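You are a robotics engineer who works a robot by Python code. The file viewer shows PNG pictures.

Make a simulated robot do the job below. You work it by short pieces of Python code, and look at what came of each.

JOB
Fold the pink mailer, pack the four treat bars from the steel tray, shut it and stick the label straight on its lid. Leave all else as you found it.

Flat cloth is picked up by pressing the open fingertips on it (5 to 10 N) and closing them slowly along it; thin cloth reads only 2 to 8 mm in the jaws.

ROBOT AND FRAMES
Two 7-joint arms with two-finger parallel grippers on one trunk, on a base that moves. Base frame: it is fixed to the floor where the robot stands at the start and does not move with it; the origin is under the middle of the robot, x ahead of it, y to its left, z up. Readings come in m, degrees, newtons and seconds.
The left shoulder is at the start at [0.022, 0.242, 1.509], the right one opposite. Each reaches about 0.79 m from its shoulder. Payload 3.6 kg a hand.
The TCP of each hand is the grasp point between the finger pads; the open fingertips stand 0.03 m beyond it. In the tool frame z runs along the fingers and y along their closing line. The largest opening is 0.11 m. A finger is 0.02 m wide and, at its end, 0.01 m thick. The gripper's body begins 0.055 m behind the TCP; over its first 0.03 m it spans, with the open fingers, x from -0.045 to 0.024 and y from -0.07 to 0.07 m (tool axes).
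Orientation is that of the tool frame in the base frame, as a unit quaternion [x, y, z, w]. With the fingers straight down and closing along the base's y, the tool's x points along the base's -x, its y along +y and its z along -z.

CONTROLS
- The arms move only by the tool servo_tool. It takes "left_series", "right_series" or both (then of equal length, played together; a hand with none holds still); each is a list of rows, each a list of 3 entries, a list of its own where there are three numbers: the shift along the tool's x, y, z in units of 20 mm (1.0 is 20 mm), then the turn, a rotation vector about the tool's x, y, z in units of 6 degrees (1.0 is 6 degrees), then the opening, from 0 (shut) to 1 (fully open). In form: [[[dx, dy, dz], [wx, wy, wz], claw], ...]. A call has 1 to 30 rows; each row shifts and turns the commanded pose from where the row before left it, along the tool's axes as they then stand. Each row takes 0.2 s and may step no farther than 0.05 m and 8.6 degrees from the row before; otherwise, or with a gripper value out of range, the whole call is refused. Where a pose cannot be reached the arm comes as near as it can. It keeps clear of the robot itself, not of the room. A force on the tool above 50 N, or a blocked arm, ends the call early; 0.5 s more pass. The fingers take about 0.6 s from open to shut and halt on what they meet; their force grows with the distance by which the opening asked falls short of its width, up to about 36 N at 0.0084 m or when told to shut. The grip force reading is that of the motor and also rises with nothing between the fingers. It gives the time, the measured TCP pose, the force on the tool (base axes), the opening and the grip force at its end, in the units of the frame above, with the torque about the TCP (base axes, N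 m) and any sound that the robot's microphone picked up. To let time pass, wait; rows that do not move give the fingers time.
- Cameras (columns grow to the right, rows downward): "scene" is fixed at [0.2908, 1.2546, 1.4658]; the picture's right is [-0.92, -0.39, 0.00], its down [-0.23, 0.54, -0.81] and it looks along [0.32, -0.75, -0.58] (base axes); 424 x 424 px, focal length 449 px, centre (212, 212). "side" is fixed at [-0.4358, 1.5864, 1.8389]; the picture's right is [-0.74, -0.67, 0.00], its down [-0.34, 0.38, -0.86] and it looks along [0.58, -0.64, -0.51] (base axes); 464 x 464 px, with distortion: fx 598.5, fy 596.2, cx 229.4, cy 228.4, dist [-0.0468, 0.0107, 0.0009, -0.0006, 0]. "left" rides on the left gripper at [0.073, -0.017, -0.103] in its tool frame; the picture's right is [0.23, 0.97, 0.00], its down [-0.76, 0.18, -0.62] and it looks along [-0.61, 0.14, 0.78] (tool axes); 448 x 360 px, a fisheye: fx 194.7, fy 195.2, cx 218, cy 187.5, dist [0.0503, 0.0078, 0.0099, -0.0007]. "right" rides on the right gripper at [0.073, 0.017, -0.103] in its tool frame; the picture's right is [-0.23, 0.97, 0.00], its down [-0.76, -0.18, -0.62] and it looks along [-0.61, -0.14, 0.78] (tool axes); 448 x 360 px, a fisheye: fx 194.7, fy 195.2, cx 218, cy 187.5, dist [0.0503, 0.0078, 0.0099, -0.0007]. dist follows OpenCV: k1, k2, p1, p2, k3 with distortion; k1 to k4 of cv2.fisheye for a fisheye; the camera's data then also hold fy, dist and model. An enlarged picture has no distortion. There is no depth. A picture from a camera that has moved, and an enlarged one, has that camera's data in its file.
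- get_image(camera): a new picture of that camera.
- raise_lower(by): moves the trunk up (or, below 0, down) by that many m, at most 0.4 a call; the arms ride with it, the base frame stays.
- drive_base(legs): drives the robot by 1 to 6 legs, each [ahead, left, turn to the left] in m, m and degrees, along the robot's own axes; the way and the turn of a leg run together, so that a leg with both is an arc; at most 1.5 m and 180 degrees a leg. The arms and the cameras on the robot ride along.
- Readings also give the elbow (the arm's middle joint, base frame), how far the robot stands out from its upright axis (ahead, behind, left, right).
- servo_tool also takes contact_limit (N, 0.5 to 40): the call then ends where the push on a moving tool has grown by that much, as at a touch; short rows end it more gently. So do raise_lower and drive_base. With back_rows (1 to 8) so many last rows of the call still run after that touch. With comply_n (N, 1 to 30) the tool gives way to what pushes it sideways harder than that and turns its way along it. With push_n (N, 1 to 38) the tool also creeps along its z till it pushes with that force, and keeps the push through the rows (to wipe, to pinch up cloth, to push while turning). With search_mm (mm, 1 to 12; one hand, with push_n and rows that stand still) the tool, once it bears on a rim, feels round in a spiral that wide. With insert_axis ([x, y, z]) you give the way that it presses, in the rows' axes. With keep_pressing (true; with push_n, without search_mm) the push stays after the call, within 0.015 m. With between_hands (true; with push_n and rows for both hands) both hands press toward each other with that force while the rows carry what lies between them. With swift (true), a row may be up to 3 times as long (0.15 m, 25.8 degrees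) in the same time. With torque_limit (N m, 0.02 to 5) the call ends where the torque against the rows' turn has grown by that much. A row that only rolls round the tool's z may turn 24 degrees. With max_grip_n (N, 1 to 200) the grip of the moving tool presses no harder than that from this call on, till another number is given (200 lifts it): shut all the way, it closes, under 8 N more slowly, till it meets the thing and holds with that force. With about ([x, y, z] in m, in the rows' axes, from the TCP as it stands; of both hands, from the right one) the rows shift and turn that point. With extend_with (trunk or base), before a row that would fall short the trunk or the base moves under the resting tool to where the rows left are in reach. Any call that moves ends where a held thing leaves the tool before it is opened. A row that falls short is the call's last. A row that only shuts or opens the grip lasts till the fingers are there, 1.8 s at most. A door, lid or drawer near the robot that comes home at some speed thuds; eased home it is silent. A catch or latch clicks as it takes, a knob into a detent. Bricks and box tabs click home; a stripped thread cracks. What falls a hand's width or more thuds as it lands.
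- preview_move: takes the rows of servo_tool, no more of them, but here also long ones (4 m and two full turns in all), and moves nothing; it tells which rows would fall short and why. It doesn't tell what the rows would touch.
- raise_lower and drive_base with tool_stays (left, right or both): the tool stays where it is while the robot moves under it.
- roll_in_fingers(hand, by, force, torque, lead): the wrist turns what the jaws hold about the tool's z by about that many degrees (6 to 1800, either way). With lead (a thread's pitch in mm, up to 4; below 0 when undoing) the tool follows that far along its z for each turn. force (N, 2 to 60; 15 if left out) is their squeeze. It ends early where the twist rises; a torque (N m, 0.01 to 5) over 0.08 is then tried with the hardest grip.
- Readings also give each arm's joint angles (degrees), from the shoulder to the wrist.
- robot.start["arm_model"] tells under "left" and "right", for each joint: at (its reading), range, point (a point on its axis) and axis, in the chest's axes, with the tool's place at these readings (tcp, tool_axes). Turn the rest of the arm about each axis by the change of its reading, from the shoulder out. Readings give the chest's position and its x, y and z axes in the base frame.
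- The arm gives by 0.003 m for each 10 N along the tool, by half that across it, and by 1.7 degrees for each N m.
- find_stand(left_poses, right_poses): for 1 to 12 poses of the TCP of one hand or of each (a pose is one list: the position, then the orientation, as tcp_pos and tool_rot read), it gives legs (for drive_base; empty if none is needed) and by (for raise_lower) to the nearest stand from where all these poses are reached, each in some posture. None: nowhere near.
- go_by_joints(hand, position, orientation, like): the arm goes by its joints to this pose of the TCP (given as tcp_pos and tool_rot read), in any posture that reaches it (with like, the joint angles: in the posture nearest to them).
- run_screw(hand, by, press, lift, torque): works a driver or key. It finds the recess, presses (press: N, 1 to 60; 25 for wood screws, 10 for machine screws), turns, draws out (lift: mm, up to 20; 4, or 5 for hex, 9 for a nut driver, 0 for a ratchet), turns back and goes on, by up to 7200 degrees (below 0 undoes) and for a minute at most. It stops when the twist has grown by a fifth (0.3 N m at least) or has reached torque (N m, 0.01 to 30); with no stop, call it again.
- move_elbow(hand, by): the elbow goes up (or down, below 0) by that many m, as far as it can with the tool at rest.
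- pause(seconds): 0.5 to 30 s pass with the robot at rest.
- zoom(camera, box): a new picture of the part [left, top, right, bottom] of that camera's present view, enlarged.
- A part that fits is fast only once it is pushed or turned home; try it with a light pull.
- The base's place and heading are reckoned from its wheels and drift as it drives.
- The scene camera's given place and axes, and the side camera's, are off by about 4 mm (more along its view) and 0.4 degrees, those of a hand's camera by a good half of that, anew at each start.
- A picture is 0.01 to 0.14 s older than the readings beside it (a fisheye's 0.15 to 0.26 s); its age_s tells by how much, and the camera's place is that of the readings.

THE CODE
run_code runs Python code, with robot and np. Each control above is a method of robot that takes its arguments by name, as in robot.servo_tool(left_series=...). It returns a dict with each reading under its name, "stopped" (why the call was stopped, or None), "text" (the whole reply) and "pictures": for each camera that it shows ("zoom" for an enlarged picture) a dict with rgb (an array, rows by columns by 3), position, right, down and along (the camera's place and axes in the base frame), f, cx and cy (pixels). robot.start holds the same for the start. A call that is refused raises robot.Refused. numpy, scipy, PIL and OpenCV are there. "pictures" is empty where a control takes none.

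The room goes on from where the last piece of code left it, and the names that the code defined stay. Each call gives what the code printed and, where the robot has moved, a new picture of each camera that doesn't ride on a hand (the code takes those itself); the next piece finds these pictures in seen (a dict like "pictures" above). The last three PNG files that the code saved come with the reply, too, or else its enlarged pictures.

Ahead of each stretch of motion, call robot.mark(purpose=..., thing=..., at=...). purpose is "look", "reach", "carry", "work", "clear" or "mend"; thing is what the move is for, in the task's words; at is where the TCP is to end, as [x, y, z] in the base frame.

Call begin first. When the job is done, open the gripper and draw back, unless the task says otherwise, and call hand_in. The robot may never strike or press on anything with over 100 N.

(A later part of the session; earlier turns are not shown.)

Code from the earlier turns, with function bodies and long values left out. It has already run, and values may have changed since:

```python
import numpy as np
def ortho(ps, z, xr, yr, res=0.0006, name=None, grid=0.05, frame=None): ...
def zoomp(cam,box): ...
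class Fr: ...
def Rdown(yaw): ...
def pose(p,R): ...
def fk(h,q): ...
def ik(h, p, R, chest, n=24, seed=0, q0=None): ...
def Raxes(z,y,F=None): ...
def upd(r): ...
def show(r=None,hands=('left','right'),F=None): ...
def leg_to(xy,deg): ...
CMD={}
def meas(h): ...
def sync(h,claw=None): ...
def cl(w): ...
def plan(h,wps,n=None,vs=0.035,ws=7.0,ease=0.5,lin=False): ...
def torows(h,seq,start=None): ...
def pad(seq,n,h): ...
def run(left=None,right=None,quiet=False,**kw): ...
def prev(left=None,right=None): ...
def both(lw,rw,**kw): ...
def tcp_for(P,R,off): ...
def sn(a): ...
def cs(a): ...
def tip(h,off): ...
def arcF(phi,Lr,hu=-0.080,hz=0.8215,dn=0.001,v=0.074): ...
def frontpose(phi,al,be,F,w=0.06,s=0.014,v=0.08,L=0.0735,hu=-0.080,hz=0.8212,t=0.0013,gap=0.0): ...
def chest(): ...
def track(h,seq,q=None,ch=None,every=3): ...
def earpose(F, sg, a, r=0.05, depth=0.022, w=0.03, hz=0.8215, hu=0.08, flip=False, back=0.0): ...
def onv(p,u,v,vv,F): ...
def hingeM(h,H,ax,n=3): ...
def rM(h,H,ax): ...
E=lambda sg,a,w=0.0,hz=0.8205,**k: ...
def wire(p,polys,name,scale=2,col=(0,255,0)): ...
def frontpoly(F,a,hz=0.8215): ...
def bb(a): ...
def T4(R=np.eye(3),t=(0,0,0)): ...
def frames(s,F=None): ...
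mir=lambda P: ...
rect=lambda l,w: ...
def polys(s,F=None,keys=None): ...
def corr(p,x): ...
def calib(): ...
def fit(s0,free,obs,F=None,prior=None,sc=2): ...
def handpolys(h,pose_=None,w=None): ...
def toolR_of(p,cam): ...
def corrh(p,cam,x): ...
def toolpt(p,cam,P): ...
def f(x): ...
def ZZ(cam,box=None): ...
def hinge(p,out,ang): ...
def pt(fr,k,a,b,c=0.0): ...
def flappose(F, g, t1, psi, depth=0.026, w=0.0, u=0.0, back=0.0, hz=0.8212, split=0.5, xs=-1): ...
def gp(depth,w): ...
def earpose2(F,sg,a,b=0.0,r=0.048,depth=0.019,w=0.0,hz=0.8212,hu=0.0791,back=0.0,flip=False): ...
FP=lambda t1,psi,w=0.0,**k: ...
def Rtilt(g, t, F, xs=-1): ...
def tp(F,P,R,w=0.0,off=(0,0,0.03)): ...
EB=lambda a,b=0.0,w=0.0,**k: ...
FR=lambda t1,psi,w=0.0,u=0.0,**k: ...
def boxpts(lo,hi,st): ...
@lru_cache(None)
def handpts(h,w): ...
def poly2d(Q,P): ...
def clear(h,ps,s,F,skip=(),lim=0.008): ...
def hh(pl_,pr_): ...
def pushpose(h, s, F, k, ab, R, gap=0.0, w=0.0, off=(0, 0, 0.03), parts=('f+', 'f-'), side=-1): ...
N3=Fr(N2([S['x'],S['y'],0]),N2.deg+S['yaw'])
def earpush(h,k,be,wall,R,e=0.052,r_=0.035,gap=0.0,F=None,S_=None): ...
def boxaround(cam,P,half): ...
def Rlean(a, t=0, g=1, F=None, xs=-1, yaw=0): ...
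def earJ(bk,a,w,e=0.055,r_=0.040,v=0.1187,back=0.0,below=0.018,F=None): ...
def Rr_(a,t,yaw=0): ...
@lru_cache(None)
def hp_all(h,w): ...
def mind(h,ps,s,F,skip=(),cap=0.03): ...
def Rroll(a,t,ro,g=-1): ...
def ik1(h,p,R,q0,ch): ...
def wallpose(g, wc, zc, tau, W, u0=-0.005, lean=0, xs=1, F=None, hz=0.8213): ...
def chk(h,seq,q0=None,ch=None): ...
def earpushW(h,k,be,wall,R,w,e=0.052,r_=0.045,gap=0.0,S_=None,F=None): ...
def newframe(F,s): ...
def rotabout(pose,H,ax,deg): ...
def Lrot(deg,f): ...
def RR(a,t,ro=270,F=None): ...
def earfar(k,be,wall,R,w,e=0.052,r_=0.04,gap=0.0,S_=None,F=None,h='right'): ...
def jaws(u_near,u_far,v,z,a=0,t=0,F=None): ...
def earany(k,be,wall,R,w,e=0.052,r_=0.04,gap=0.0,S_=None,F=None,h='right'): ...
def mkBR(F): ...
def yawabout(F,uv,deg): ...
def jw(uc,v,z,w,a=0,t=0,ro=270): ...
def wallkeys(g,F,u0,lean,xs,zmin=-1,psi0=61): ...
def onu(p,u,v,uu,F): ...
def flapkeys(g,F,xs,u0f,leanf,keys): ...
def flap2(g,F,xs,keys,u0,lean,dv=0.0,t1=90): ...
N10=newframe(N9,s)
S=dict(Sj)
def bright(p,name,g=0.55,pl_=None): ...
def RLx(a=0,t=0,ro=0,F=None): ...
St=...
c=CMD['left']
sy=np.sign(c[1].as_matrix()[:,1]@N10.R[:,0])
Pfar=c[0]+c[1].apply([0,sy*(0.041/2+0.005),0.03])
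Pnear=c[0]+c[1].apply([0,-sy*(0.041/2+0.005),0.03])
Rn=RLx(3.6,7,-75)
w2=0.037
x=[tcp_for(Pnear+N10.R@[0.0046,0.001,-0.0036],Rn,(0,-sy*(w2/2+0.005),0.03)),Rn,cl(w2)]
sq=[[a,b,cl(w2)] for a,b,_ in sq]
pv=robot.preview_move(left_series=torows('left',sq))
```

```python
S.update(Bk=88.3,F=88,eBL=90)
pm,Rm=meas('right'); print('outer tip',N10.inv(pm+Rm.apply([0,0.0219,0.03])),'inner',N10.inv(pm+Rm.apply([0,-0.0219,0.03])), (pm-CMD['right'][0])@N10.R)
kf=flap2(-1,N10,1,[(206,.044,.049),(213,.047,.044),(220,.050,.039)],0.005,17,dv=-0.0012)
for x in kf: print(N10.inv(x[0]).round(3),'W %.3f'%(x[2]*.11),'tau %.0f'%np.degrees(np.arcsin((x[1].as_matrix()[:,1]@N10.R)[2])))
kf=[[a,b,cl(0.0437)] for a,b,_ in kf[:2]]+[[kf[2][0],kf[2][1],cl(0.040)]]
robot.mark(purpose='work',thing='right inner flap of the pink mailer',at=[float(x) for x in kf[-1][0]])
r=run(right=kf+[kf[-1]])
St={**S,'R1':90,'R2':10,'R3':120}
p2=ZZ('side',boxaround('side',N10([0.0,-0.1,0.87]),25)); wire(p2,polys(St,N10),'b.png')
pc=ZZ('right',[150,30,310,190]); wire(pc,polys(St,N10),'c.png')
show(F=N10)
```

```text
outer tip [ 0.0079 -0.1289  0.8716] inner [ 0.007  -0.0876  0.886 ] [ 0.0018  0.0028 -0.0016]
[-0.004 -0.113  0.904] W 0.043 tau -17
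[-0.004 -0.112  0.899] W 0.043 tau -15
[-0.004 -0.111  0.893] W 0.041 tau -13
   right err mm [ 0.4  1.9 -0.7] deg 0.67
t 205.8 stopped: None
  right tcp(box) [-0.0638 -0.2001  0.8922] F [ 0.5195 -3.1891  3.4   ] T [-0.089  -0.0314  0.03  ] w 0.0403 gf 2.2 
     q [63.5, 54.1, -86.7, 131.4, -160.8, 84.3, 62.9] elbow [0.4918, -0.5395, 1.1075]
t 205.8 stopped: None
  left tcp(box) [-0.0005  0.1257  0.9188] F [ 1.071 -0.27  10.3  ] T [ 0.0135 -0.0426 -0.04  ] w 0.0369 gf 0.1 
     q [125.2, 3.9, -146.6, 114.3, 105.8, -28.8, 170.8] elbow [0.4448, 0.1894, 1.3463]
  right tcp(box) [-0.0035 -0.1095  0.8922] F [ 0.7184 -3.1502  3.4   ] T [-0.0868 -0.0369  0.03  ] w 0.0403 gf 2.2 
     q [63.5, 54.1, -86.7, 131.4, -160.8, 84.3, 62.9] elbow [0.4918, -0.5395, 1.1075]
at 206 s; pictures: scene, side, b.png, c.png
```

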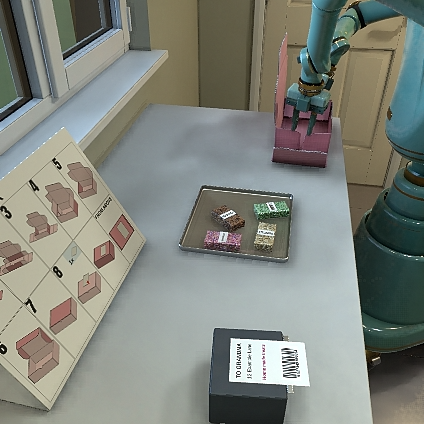

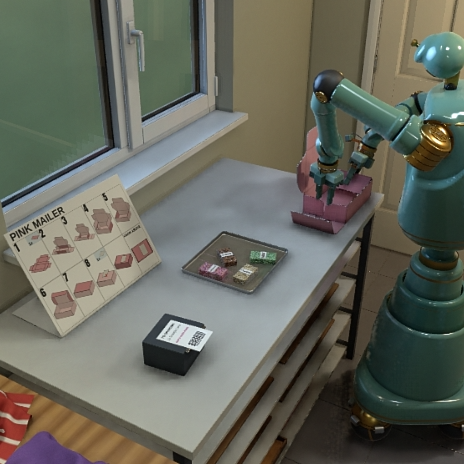

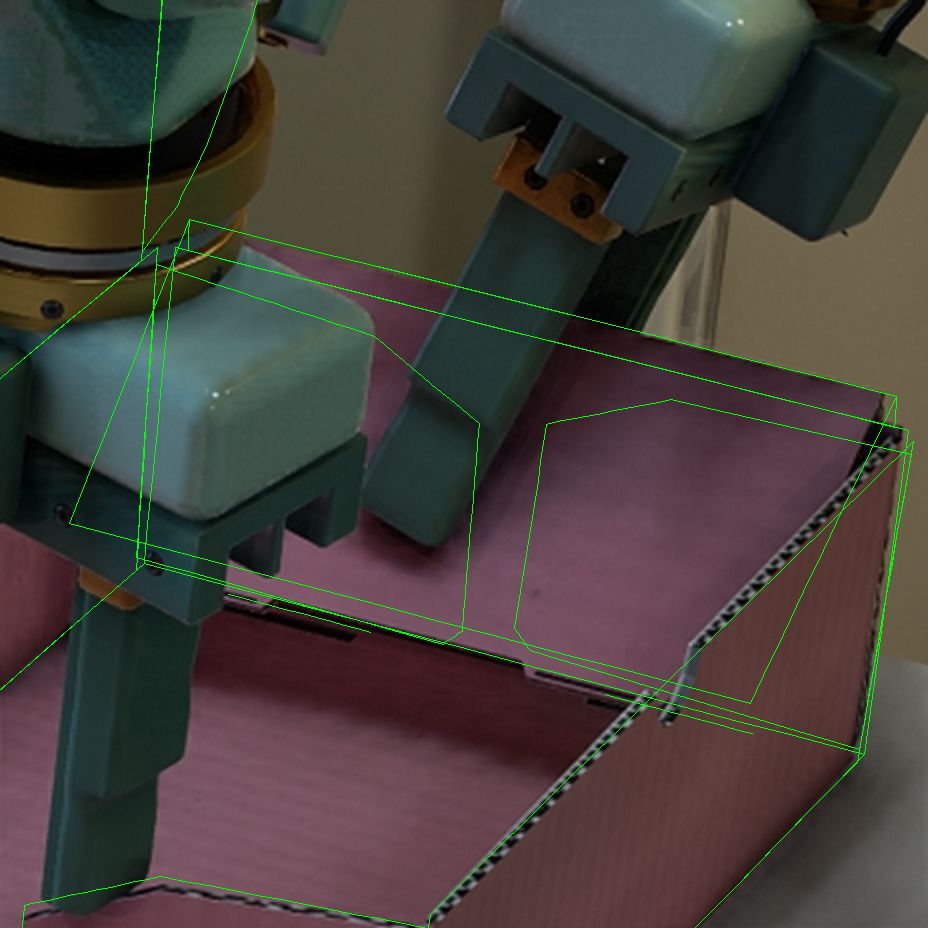

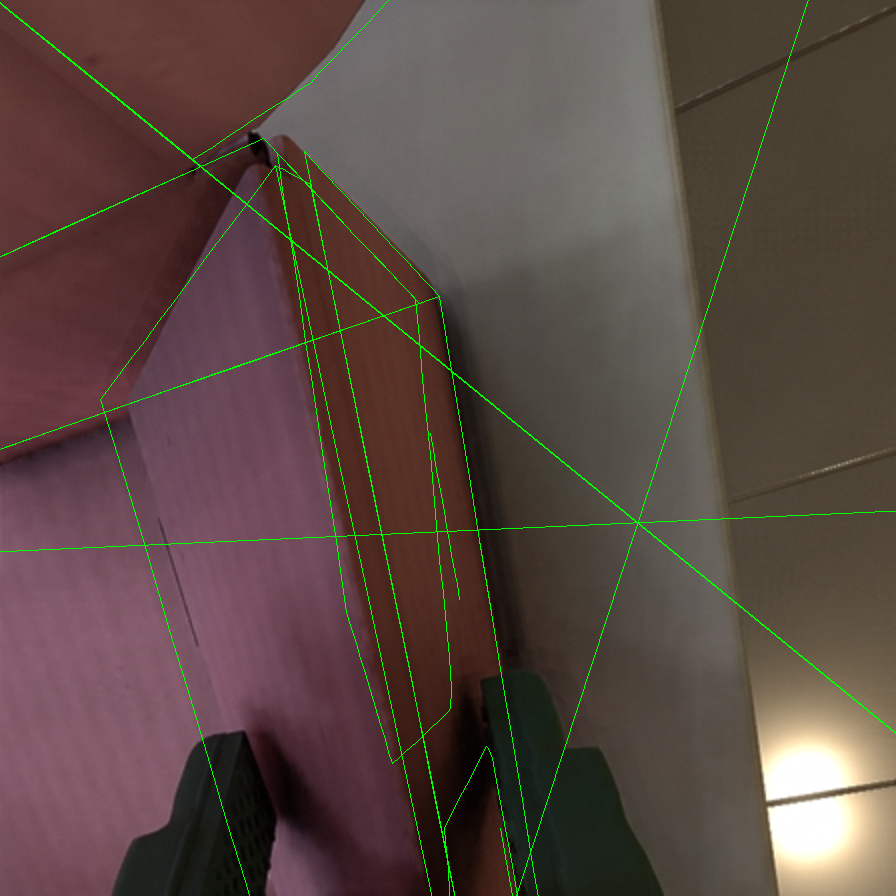

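```python
def CI(g,F,xs,C,I,u0,lean):
    tau=np.degrees(np.arctan2(I[1]-C[1],C[0]-I[0])); return wallpose(g,C[0],C[1],tau,np.hypot(C[0]-I[0],C[1]-I[1]),u0,lean,xs,F)
kq=[CI(-1,N10,1,C,I,0.005,17) for C,I in(((0.1255,0.034),(0.090,0.0435)),((0.1255,0.030),(0.0945,0.0385)),((0.1255,0.028),(0.0995,0.034)),((0.1255,0.027),(0.104,0.031)))]
print([round(x[2]*.11,4) for x in kq])
r=run(right=kq+[kq[-1]]); print([l for l in r['text'].split('\n') if 'sound' in l or 'click' in l])
St={**S,'R1':90,'R2':45,'R3':118}
p2=ZZ('side',boxaround('side',N10([0.0,-0.1,0.87]),25)); wire(p2,polys(St,N10),'b.png')
pc=ZZ('right',[150,30,310,190]); wire(pc,polys(St,N10),'c.png')
show(F=N10)
```

```text
[0.0367, 0.0321, 0.0267, 0.0219]
   right err mm [1.2 4.  1.9] deg 0.39
t 207.0 stopped: None
  right tcp(box) [-0.0635 -0.2066  0.8804] F [0.3808 3.0911 6.6   ] T [ 0.1757 -0.0391 -0.01  ] w 0.0229 gf 3.9 
     q [62.7, 54.3, -87.6, 130.3, -162.2, 84.4, 61.8] elbow [0.4922, -0.541, 1.1062]
[]
t 207.0 stopped: None
  left tcp(box) [-0.0008  0.1266  0.9188] F [ 1.705   0.5412 10.1   ] T [-0.0083  0.0114  0.01  ] w 0.0373 gf 0.1 
     q [125.2, 3.9, -146.6, 114.3, 105.8, -28.8, 170.8] elbow [0.4448, 0.1894, 1.3463]
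  right tcp(box) [-0.0028 -0.116   0.8804] F [0.1862 3.1089 6.6   ] T [ 0.1778 -0.028  -0.01  ] w 0.0229 gf 3.9 
     q [62.7, 54.3, -87.6, 130.3, -162.2, 84.4, 61.8] elbow [0.4922, -0.541, 1.1062]
at 207 s; pictures: scene, side, b.png, c.png
```

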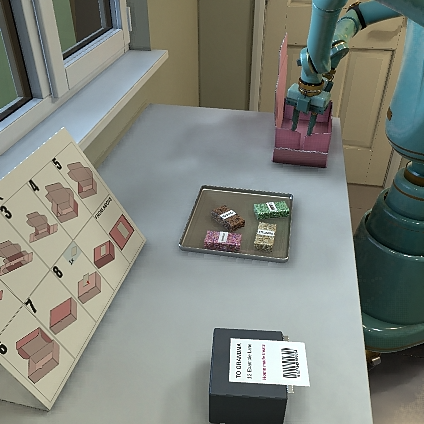

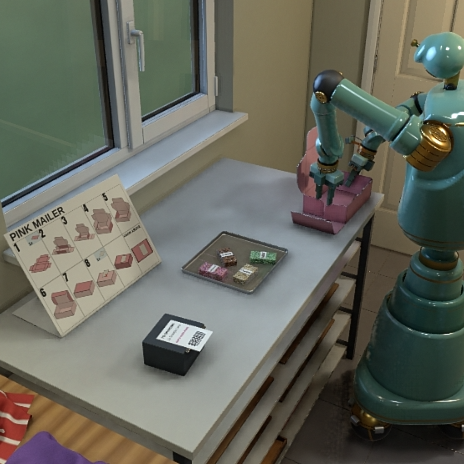

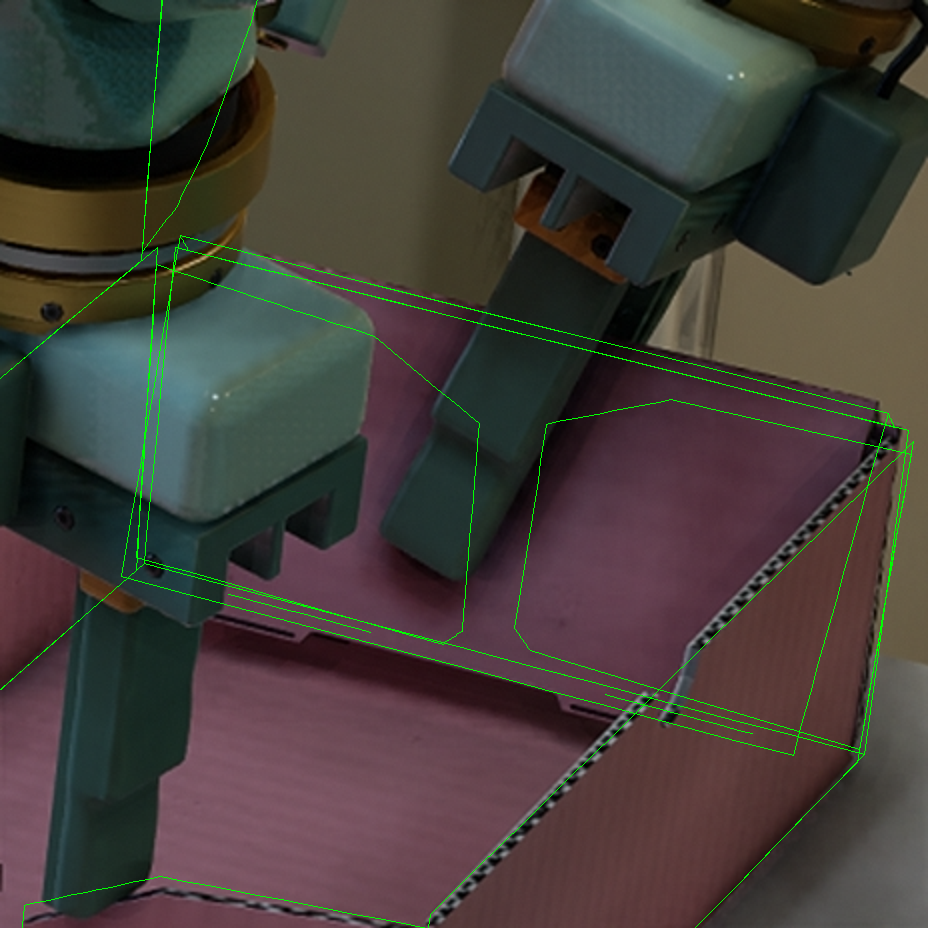

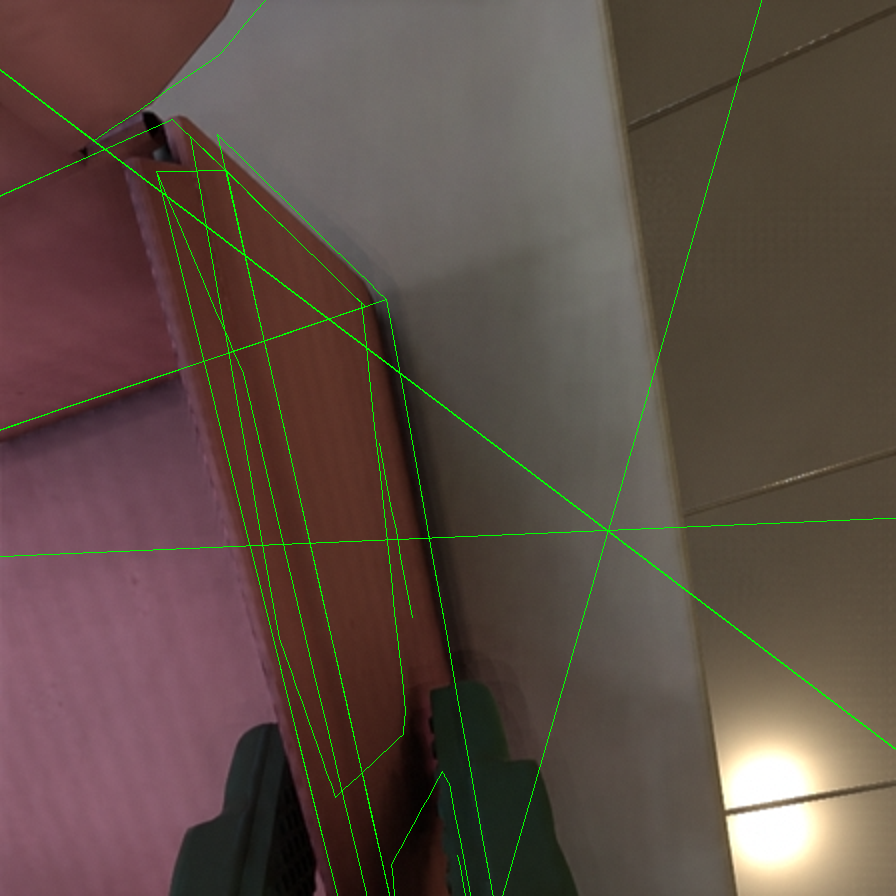

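```python
kq=[CI(-1,N10,1,C,I,0.005,17) for C,I in(((0.1240,0.025),(0.107,0.027)),((0.1240,0.023),(0.111,0.0236)),((0.1238,0.022),(0.114,0.022)))]
kq+=[[kq[-1][0],kq[-1][1],0.0]]
r=run(right=kq+[kq[-1]]); print(r['text'][-400:])
St={**S,'R1':90,'R2':90,'R3':90}
p2=ZZ('side',boxaround('side',N10([0.0,-0.1,0.87]),25)); wire(p2,[],'b.png')
pc=ZZ('right',[150,30,310,190]); wire(pc,[],'c.png')
show(F=N10)
```

```text
right err mm [0.5 1.1 4.2] deg 0.56
t 208.5 stopped: None
  right tcp(box) [-0.0641 -0.2084  0.8762] F [-0.111  -6.9417 15.4   ] T [ 0.1898 -0.0218  0.49  ] w 0.0086 gf 35.0 
     q [78.8, 46.1, -105.9, 128.3, -163.6, 92.1, 67.7] elbow [0.5359, -0.5005, 1.1418]
bow: [0.5359, -0.5005, 1.1418]
right joints allow a turn about the tool's z of: [100.0, -280.0]
trunk travel left (down, up): [-0.334, 0.429]
robot x, y, heading: [0.1585, -0.1266, 12.9]
stands out: [0.454, 0.291, 0.315, 0.516]
chest position: [0.1999, -0.1182, 1.2217]
chest axes: [[0.9689, 0.2183, -0.1169], [-0.2198, 0.9755, 0.0004], [0.1141, 0.0253, 0.9931]]
stops so far: 1, the hardest at 100 N
t 208.5 stopped: None
  left tcp(box) [-0.001   0.1252  0.9171] F [ 0.5041  0.6292 10.4   ] T [ 0.0219 -0.0541 -0.03  ] w 0.0367 gf 0.1 
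     q [125.1, 3.8, -146.7, 114.2, 105.6, -28.7, 170.9] elbow [0.4448, 0.1894, 1.3463]
  right tcp(box) [-0.0033 -0.1178  0.8762] F [ 0.3246 -6.935  15.4   ] T [ 0.1908 -0.0098  0.49  ] w 0.0086 gf 35.0 
     q [78.8, 46.1, -105.9, 128.3, -163.6, 92.1, 67.7] elbow [0.5359, -0.5005, 1.1418]
at 209 s; pictures: scene, side, b.png, c.png
```

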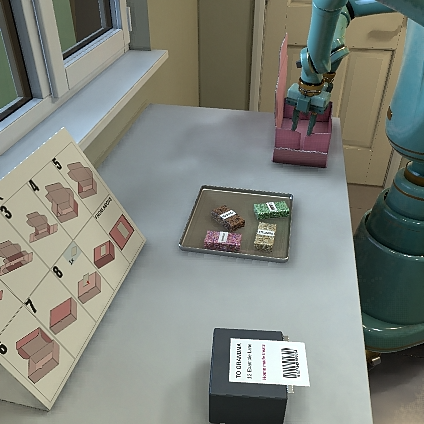

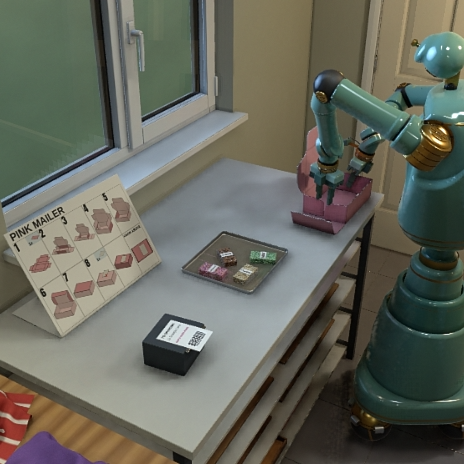

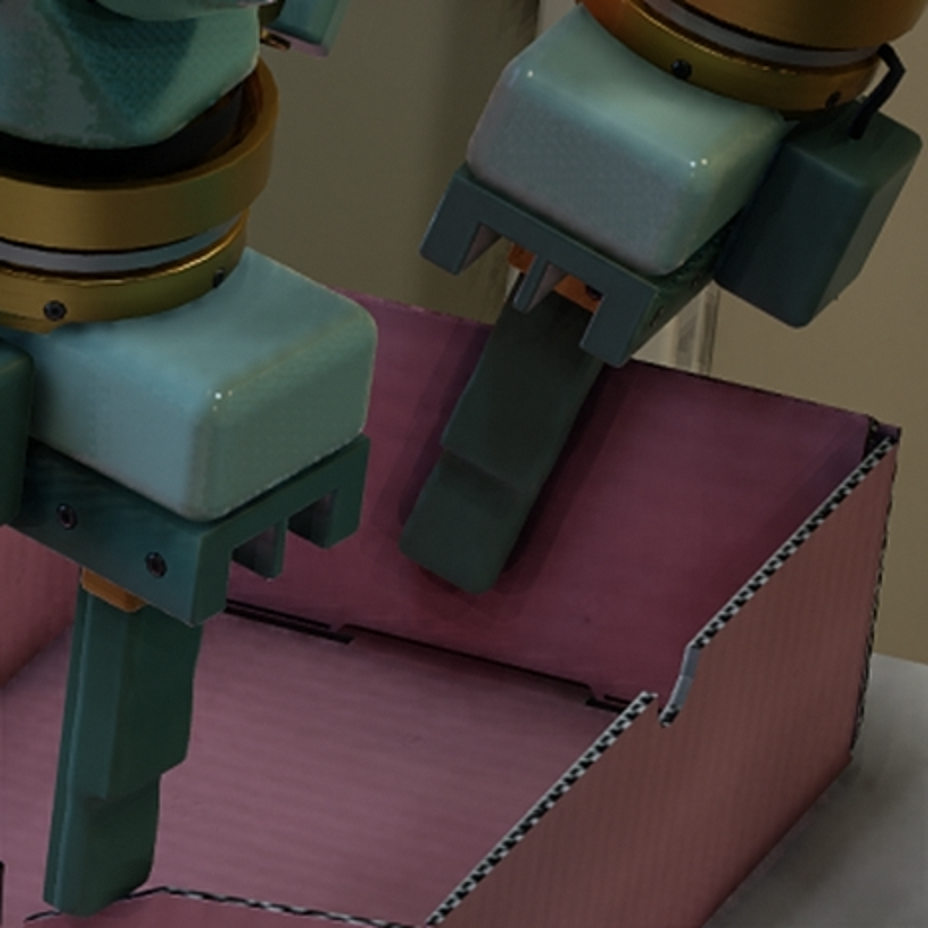

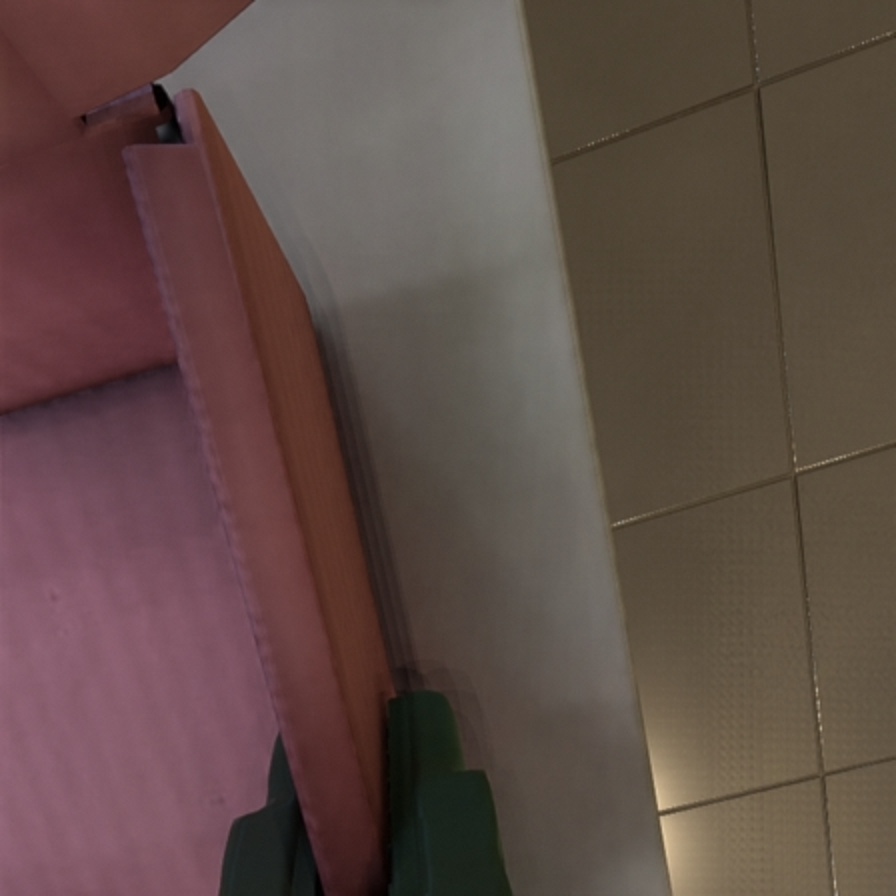

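```python
print(r['text']); print([k for k in r.keys()])
p2=ZZ('side',boxaround('side',N10([0.01,-0.115,0.83]),11)); bright(p2,'a.png',0.6)
p1=ZZ('scene',boxaround('scene',N10([0.04,-0.115,0.83]),10)); bright(p1,'b.png',0.6)
pc=ZZ('right',[150,30,210,90]); bright(pc,'c.png',0.8)
```

```text
t: 208.5
left_tcp_pos: [0.5313, 0.0243, 0.9171]
left_tool_rot: [-0.666, 0.743, -0.067, -0.004]
left_force: [0.4, 0.7, 10.4]
left_mean force: [1.96, 0.9, 8.59]
left_ft_torque: [0.03, -0.05, -0.03]
left_gripper_width: 0.0367
left_finger_force: 0.1
left_joint angles: [125.1, 3.8, -146.7, 114.2, 105.6, -28.7, 170.9]
left_elbow: [0.4448, 0.1894, 1.3463]
right_tcp_pos: [0.5669, -0.2161, 0.8762]
right_tool_rot: [0.985, 0.08, 0.151, -0.013]
right_force: [1.4, -6.8, 15.4]
right_mean force: [0.41, -6.54, 14.14]
right_ft_torque: [0.19, 0.02, 0.49]
right_gripper_width: 0.0086
right_finger_force: 35.0
right_joint angles: [78.8, 46.1, -105.9, 128.3, -163.6, 92.1, 67.7]
right_elbow: [0.5359, -0.5005, 1.1418]
right joints allow a turn about the tool's z of: [100.0, -280.0]
trunk travel left (down, up): [-0.334, 0.429]
robot x, y, heading: [0.1585, -0.1266, 12.9]
stands out: [0.454, 0.291, 0.315, 0.516]
chest position: [0.1999, -0.1182, 1.2217]
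chest axes: [[0.9689, 0.2183, -0.1169], [-0.2198, 0.9755, 0.0004], [0.1141, 0.0253, 0.9931]]
stops so far: 1, the hardest at 100 N
['stopped', 'text', 't', 'left_tcp_pos', 'left_tool_rot', 'left_force', 'left_mean force', 'left_ft_torque', 'left_gripper_width', 'left_finger_force', 'left_joint angles', 'left_elbow', 'right_tcp_pos', 'right_tool_rot', 'right_force', 'right_mean force', 'right_ft_torque', 'right_gripper_width', 'right_finger_force', 'right_joint angles', 'right_elbow', "right joints allow a turn about the tool's z of", 'trunk travel left (down, up)', 'robot x, y, heading', 'stands out', 'chest position', 'chest axes', 'stops so far', 'pictures']
at 209 s; pictures: a.png, b.png, c.png
```

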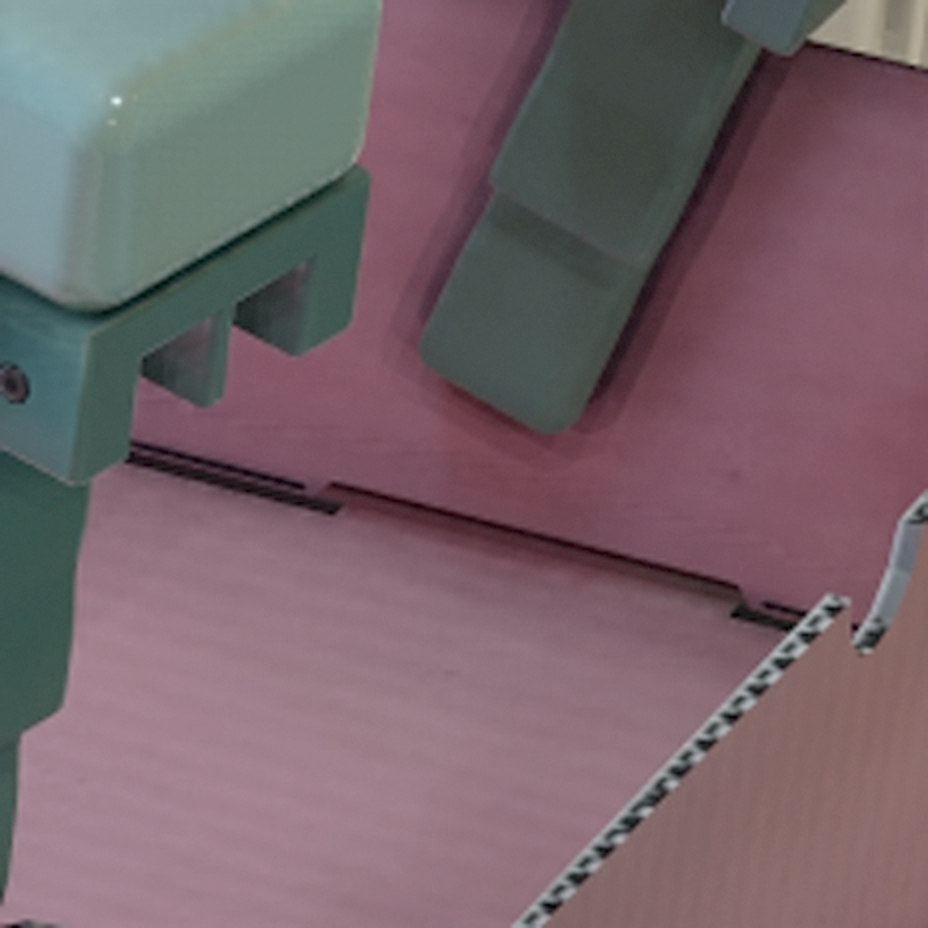

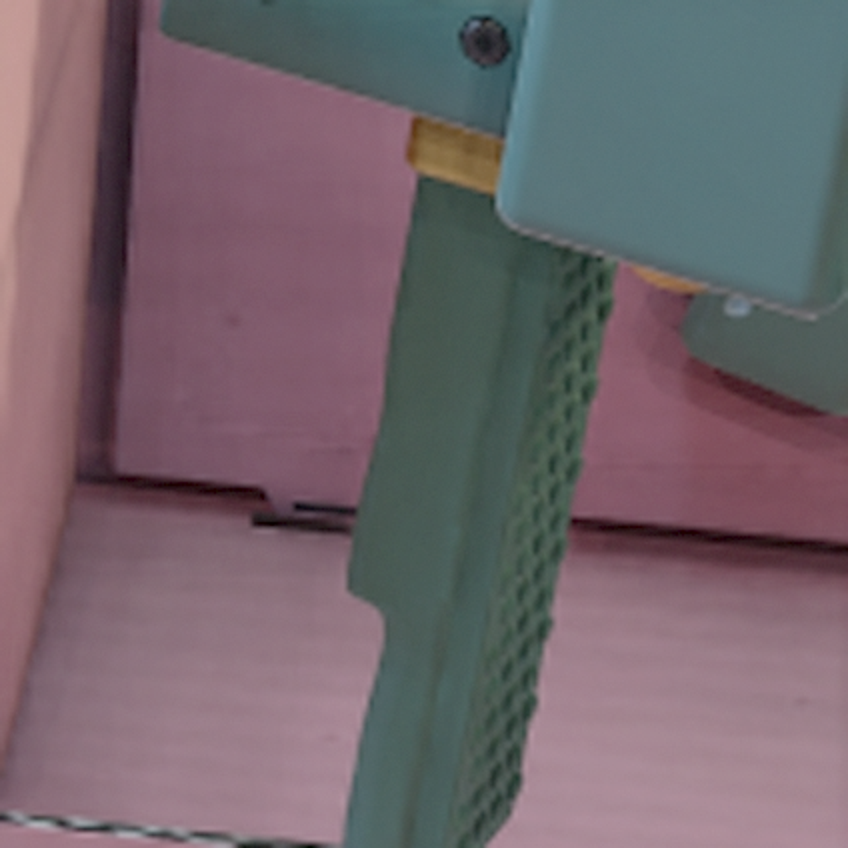

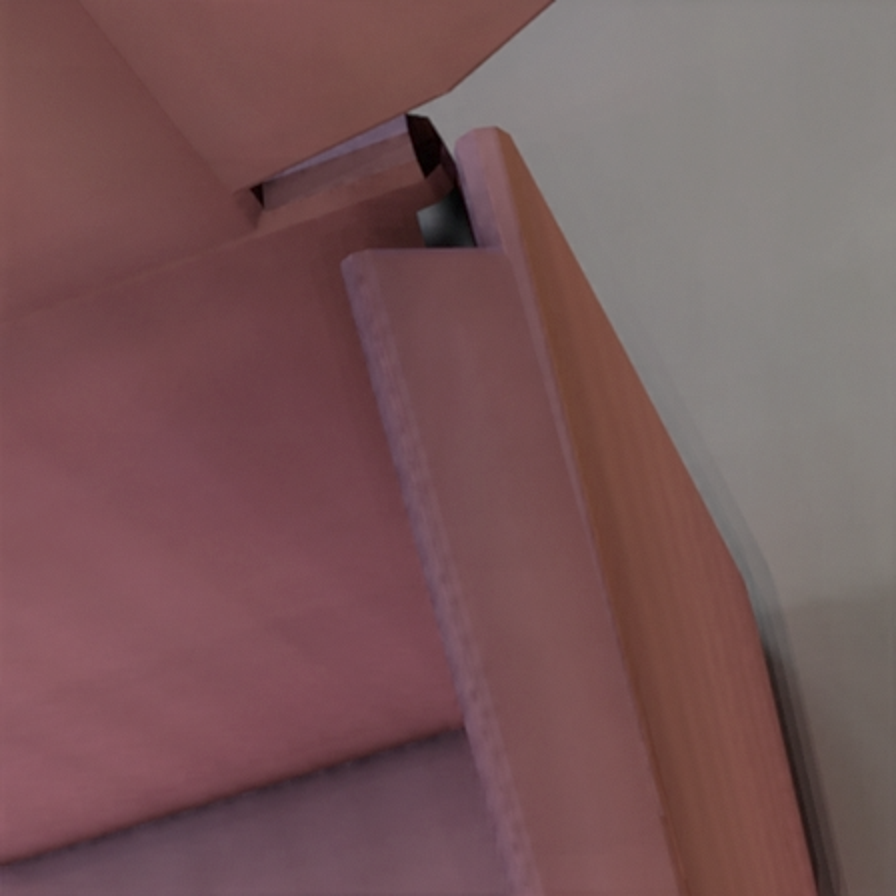

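```python
robot.mark(purpose='work',thing='right inner flap of the pink mailer',at=[float(x) for x in CMD['right'][0]])
r=robot.pause(seconds=3); upd(r); print([l for l in r['text'].split('\n') if 'right_mean' in l or 'right_gripper' in l or 'sound' in l or 'click' in l])
def spine(g,F,xs,wc,z,W,u0,lean): return wallpose(g,wc+W/2,z,0,W,u0,lean,xs,F)
c=CMD['right']
wps=[[c[0]+[0,0,0.004],c[1],cl(0.019)],spine(-1,N10,1,0.1175,0.05,0.021,0.003,17),spine(-1,N10,1,0.117,0.086,0.021,0.003,16)]
sq=plan('right',wps,vs=0.018)
r=run(right=sq+[sq[-1]])
St={**S,'R1':90,'R2':50,'R3':120}
p2=ZZ('side',boxaround('side',N10([0.0,-0.1,0.87]),25)); wire(p2,polys(St,N10),'b.png')
pc=ZZ('right',[150,30,310,190]); wire(pc,polys(St,N10),'c.png')
show(F=N10)
```

```text
['right_mean force: [0.66, -5.6, 13.55]', 'right_gripper_width: 0.0083']
   right err mm [0.2 0.2 1.9] deg 0.26
t 213.5 stopped: None
  right tcp(box) [-0.0658 -0.2073  0.938 ] F [-0.1414 -1.0954  0.6   ] T [-0.0607  0.0033  0.01  ] w 0.0208 gf 1.2 
     q [86.3, 47.5, -101.4, 133.8, -155.3, 99.3, 64.1] elbow [0.5444, -0.5036, 1.1732]
t 213.5 stopped: None
  left tcp(box) [-0.0015  0.1256  0.9166] F [-1.0088  0.6651  8.6   ] T [ 0.0042 -0.1019  0.01  ] w 0.0367 gf 0.1 
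     q [125.2, 3.7, -146.8, 114.4, 105.3, -28.5, 171.3] elbow [0.4458, 0.1893, 1.349]
  right tcp(box) [-0.0051 -0.1168  0.938 ] F [-0.0724 -1.1022  0.6   ] T [-0.0608 -0.0005  0.01  ] w 0.0208 gf 1.2 
     q [86.3, 47.5, -101.4, 133.8, -155.3, 99.3, 64.1] elbow [0.5444, -0.5036, 1.1732]
at 214 s; pictures: scene, side, b.png, c.png
```

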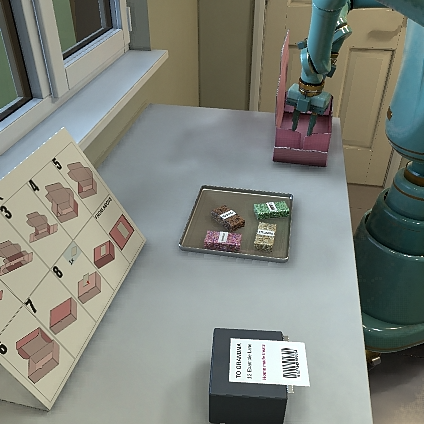

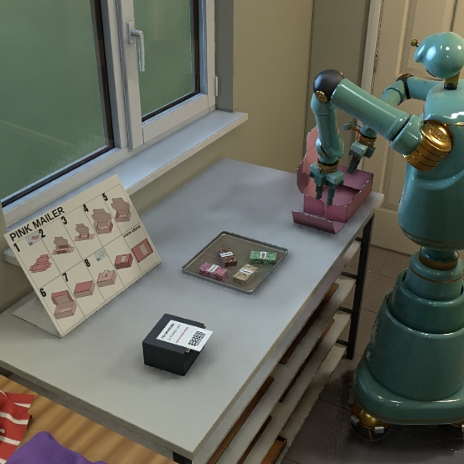

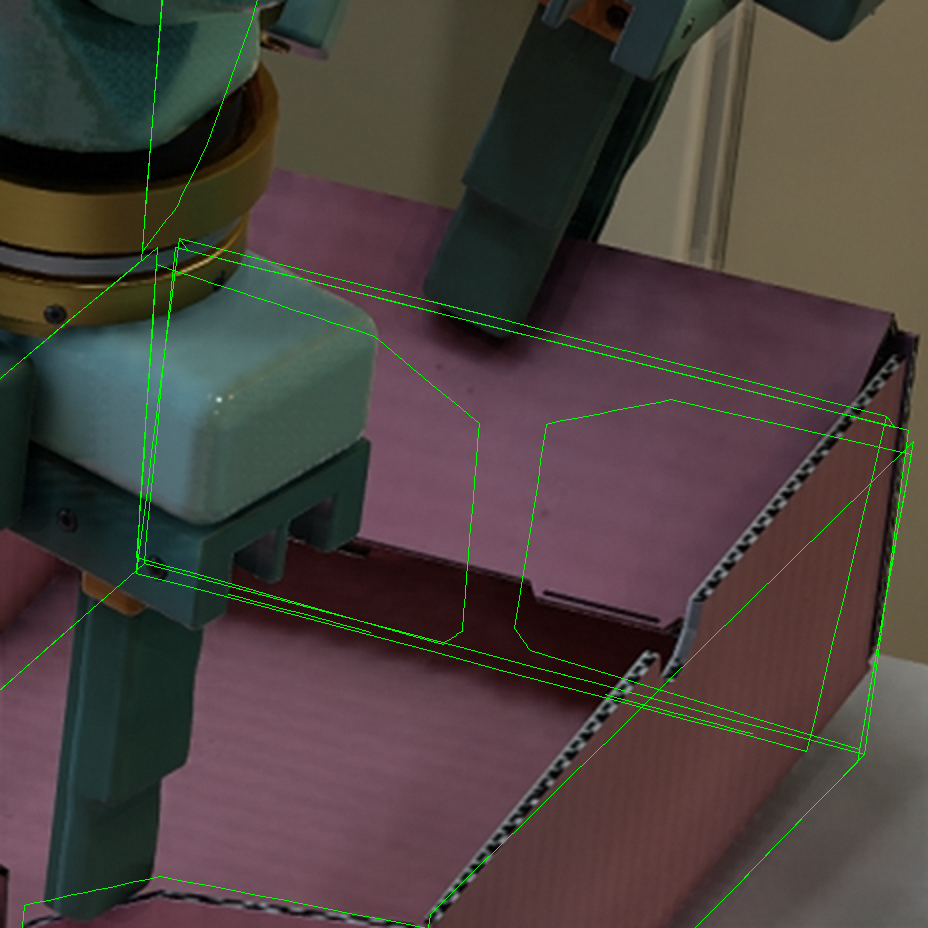

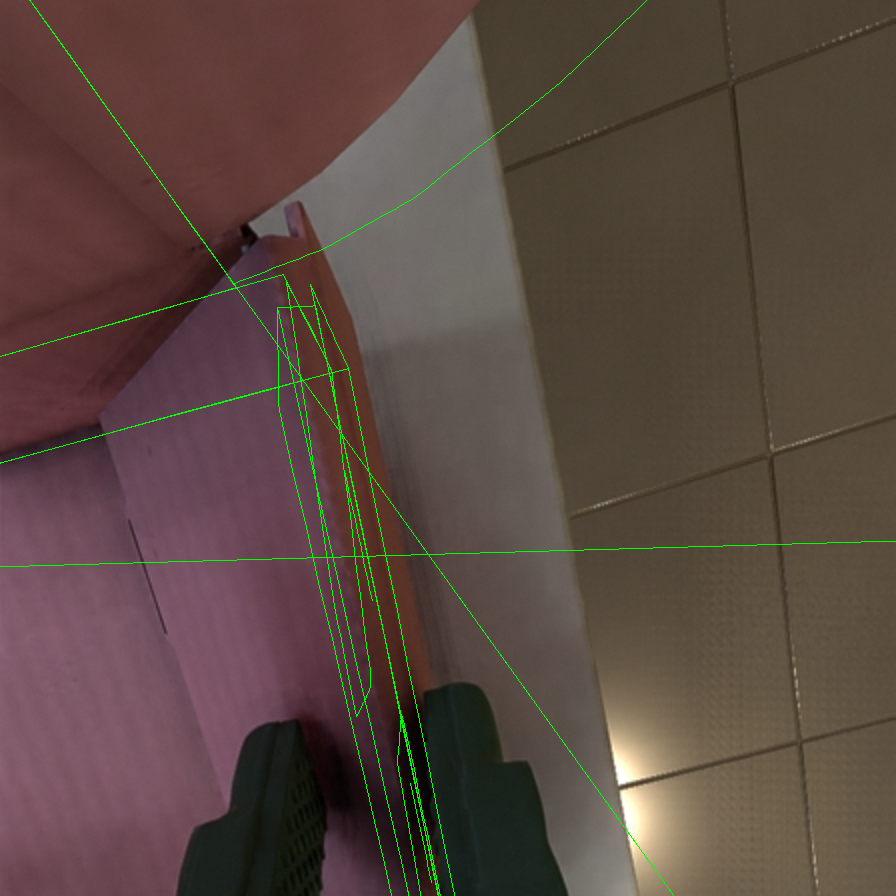

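```python
wps=[spine(-1,N10,1,0.1175,0.066,0.021,0.003,16),spine(-1,N10,1,0.113,0.066,0.040,0.003,16),spine(-1,N10,1,0.113,0.090,0.040,0.003,16)]
sq=plan('right',wps[:1],n=3)+[wps[1],wps[1]]+[spine(-1,N10,1,0.113,z,0.040,0.003,16) for z in(0.074,0.084,0.090,0.090)]
robot.mark(purpose='mend',thing='right side wall of the pink mailer',at=[float(x) for x in sq[-1][0]])
r=run(right=sq)
St={**S,'R1':90,'R2':30,'R3':110}
p2=ZZ('side',boxaround('side',N10([0.0,-0.1,0.87]),25)); wire(p2,polys(St,N10),'b.png')
pc=ZZ('right',[150,30,310,190]); wire(pc,polys(St,N10),'c.png')
p1=ZZ('scene',boxaround('scene',N3([0.0,0.0,0.88]),60)); wire(p1,polys(St,N10),'a.png')
show(F=N10)
```

```text
right err mm [ 0.4  2.2 -1.3] deg 0.26
t 215.5 stopped: None
  right tcp(box) [-0.0654 -0.2012  0.9388] F [-0.2714 -0.7592 -0.1   ] T [-0.0141 -0.0173 -0.01  ] w 0.0399 gf 0.1 
     q [86.3, 46.5, -100.9, 133.8, -155.5, 100.3, 64.3] elbow [0.5431, -0.5017, 1.1715]
t 215.5 stopped: None
  left tcp(box) [-0.001   0.1267  0.9179] F [1.2165 0.0108 7.7   ] T [-0.026  -0.0364 -0.05  ] w 0.0371 gf 0.1 
     q [125.1, 3.7, -146.8, 114.4, 105.4, -28.6, 171.2] elbow [0.4453, 0.1887, 1.348]
  right tcp(box) [-0.005  -0.1107  0.9388] F [-0.2233 -0.7747 -0.1   ] T [-0.013  -0.0182 -0.01  ] w 0.0399 gf 0.1 
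     q [86.3, 46.5, -100.9, 133.8, -155.5, 100.3, 64.3] elbow [0.5431, -0.5017, 1.1715]
at 216 s; pictures: scene, side, b.png, c.png, a.png
```

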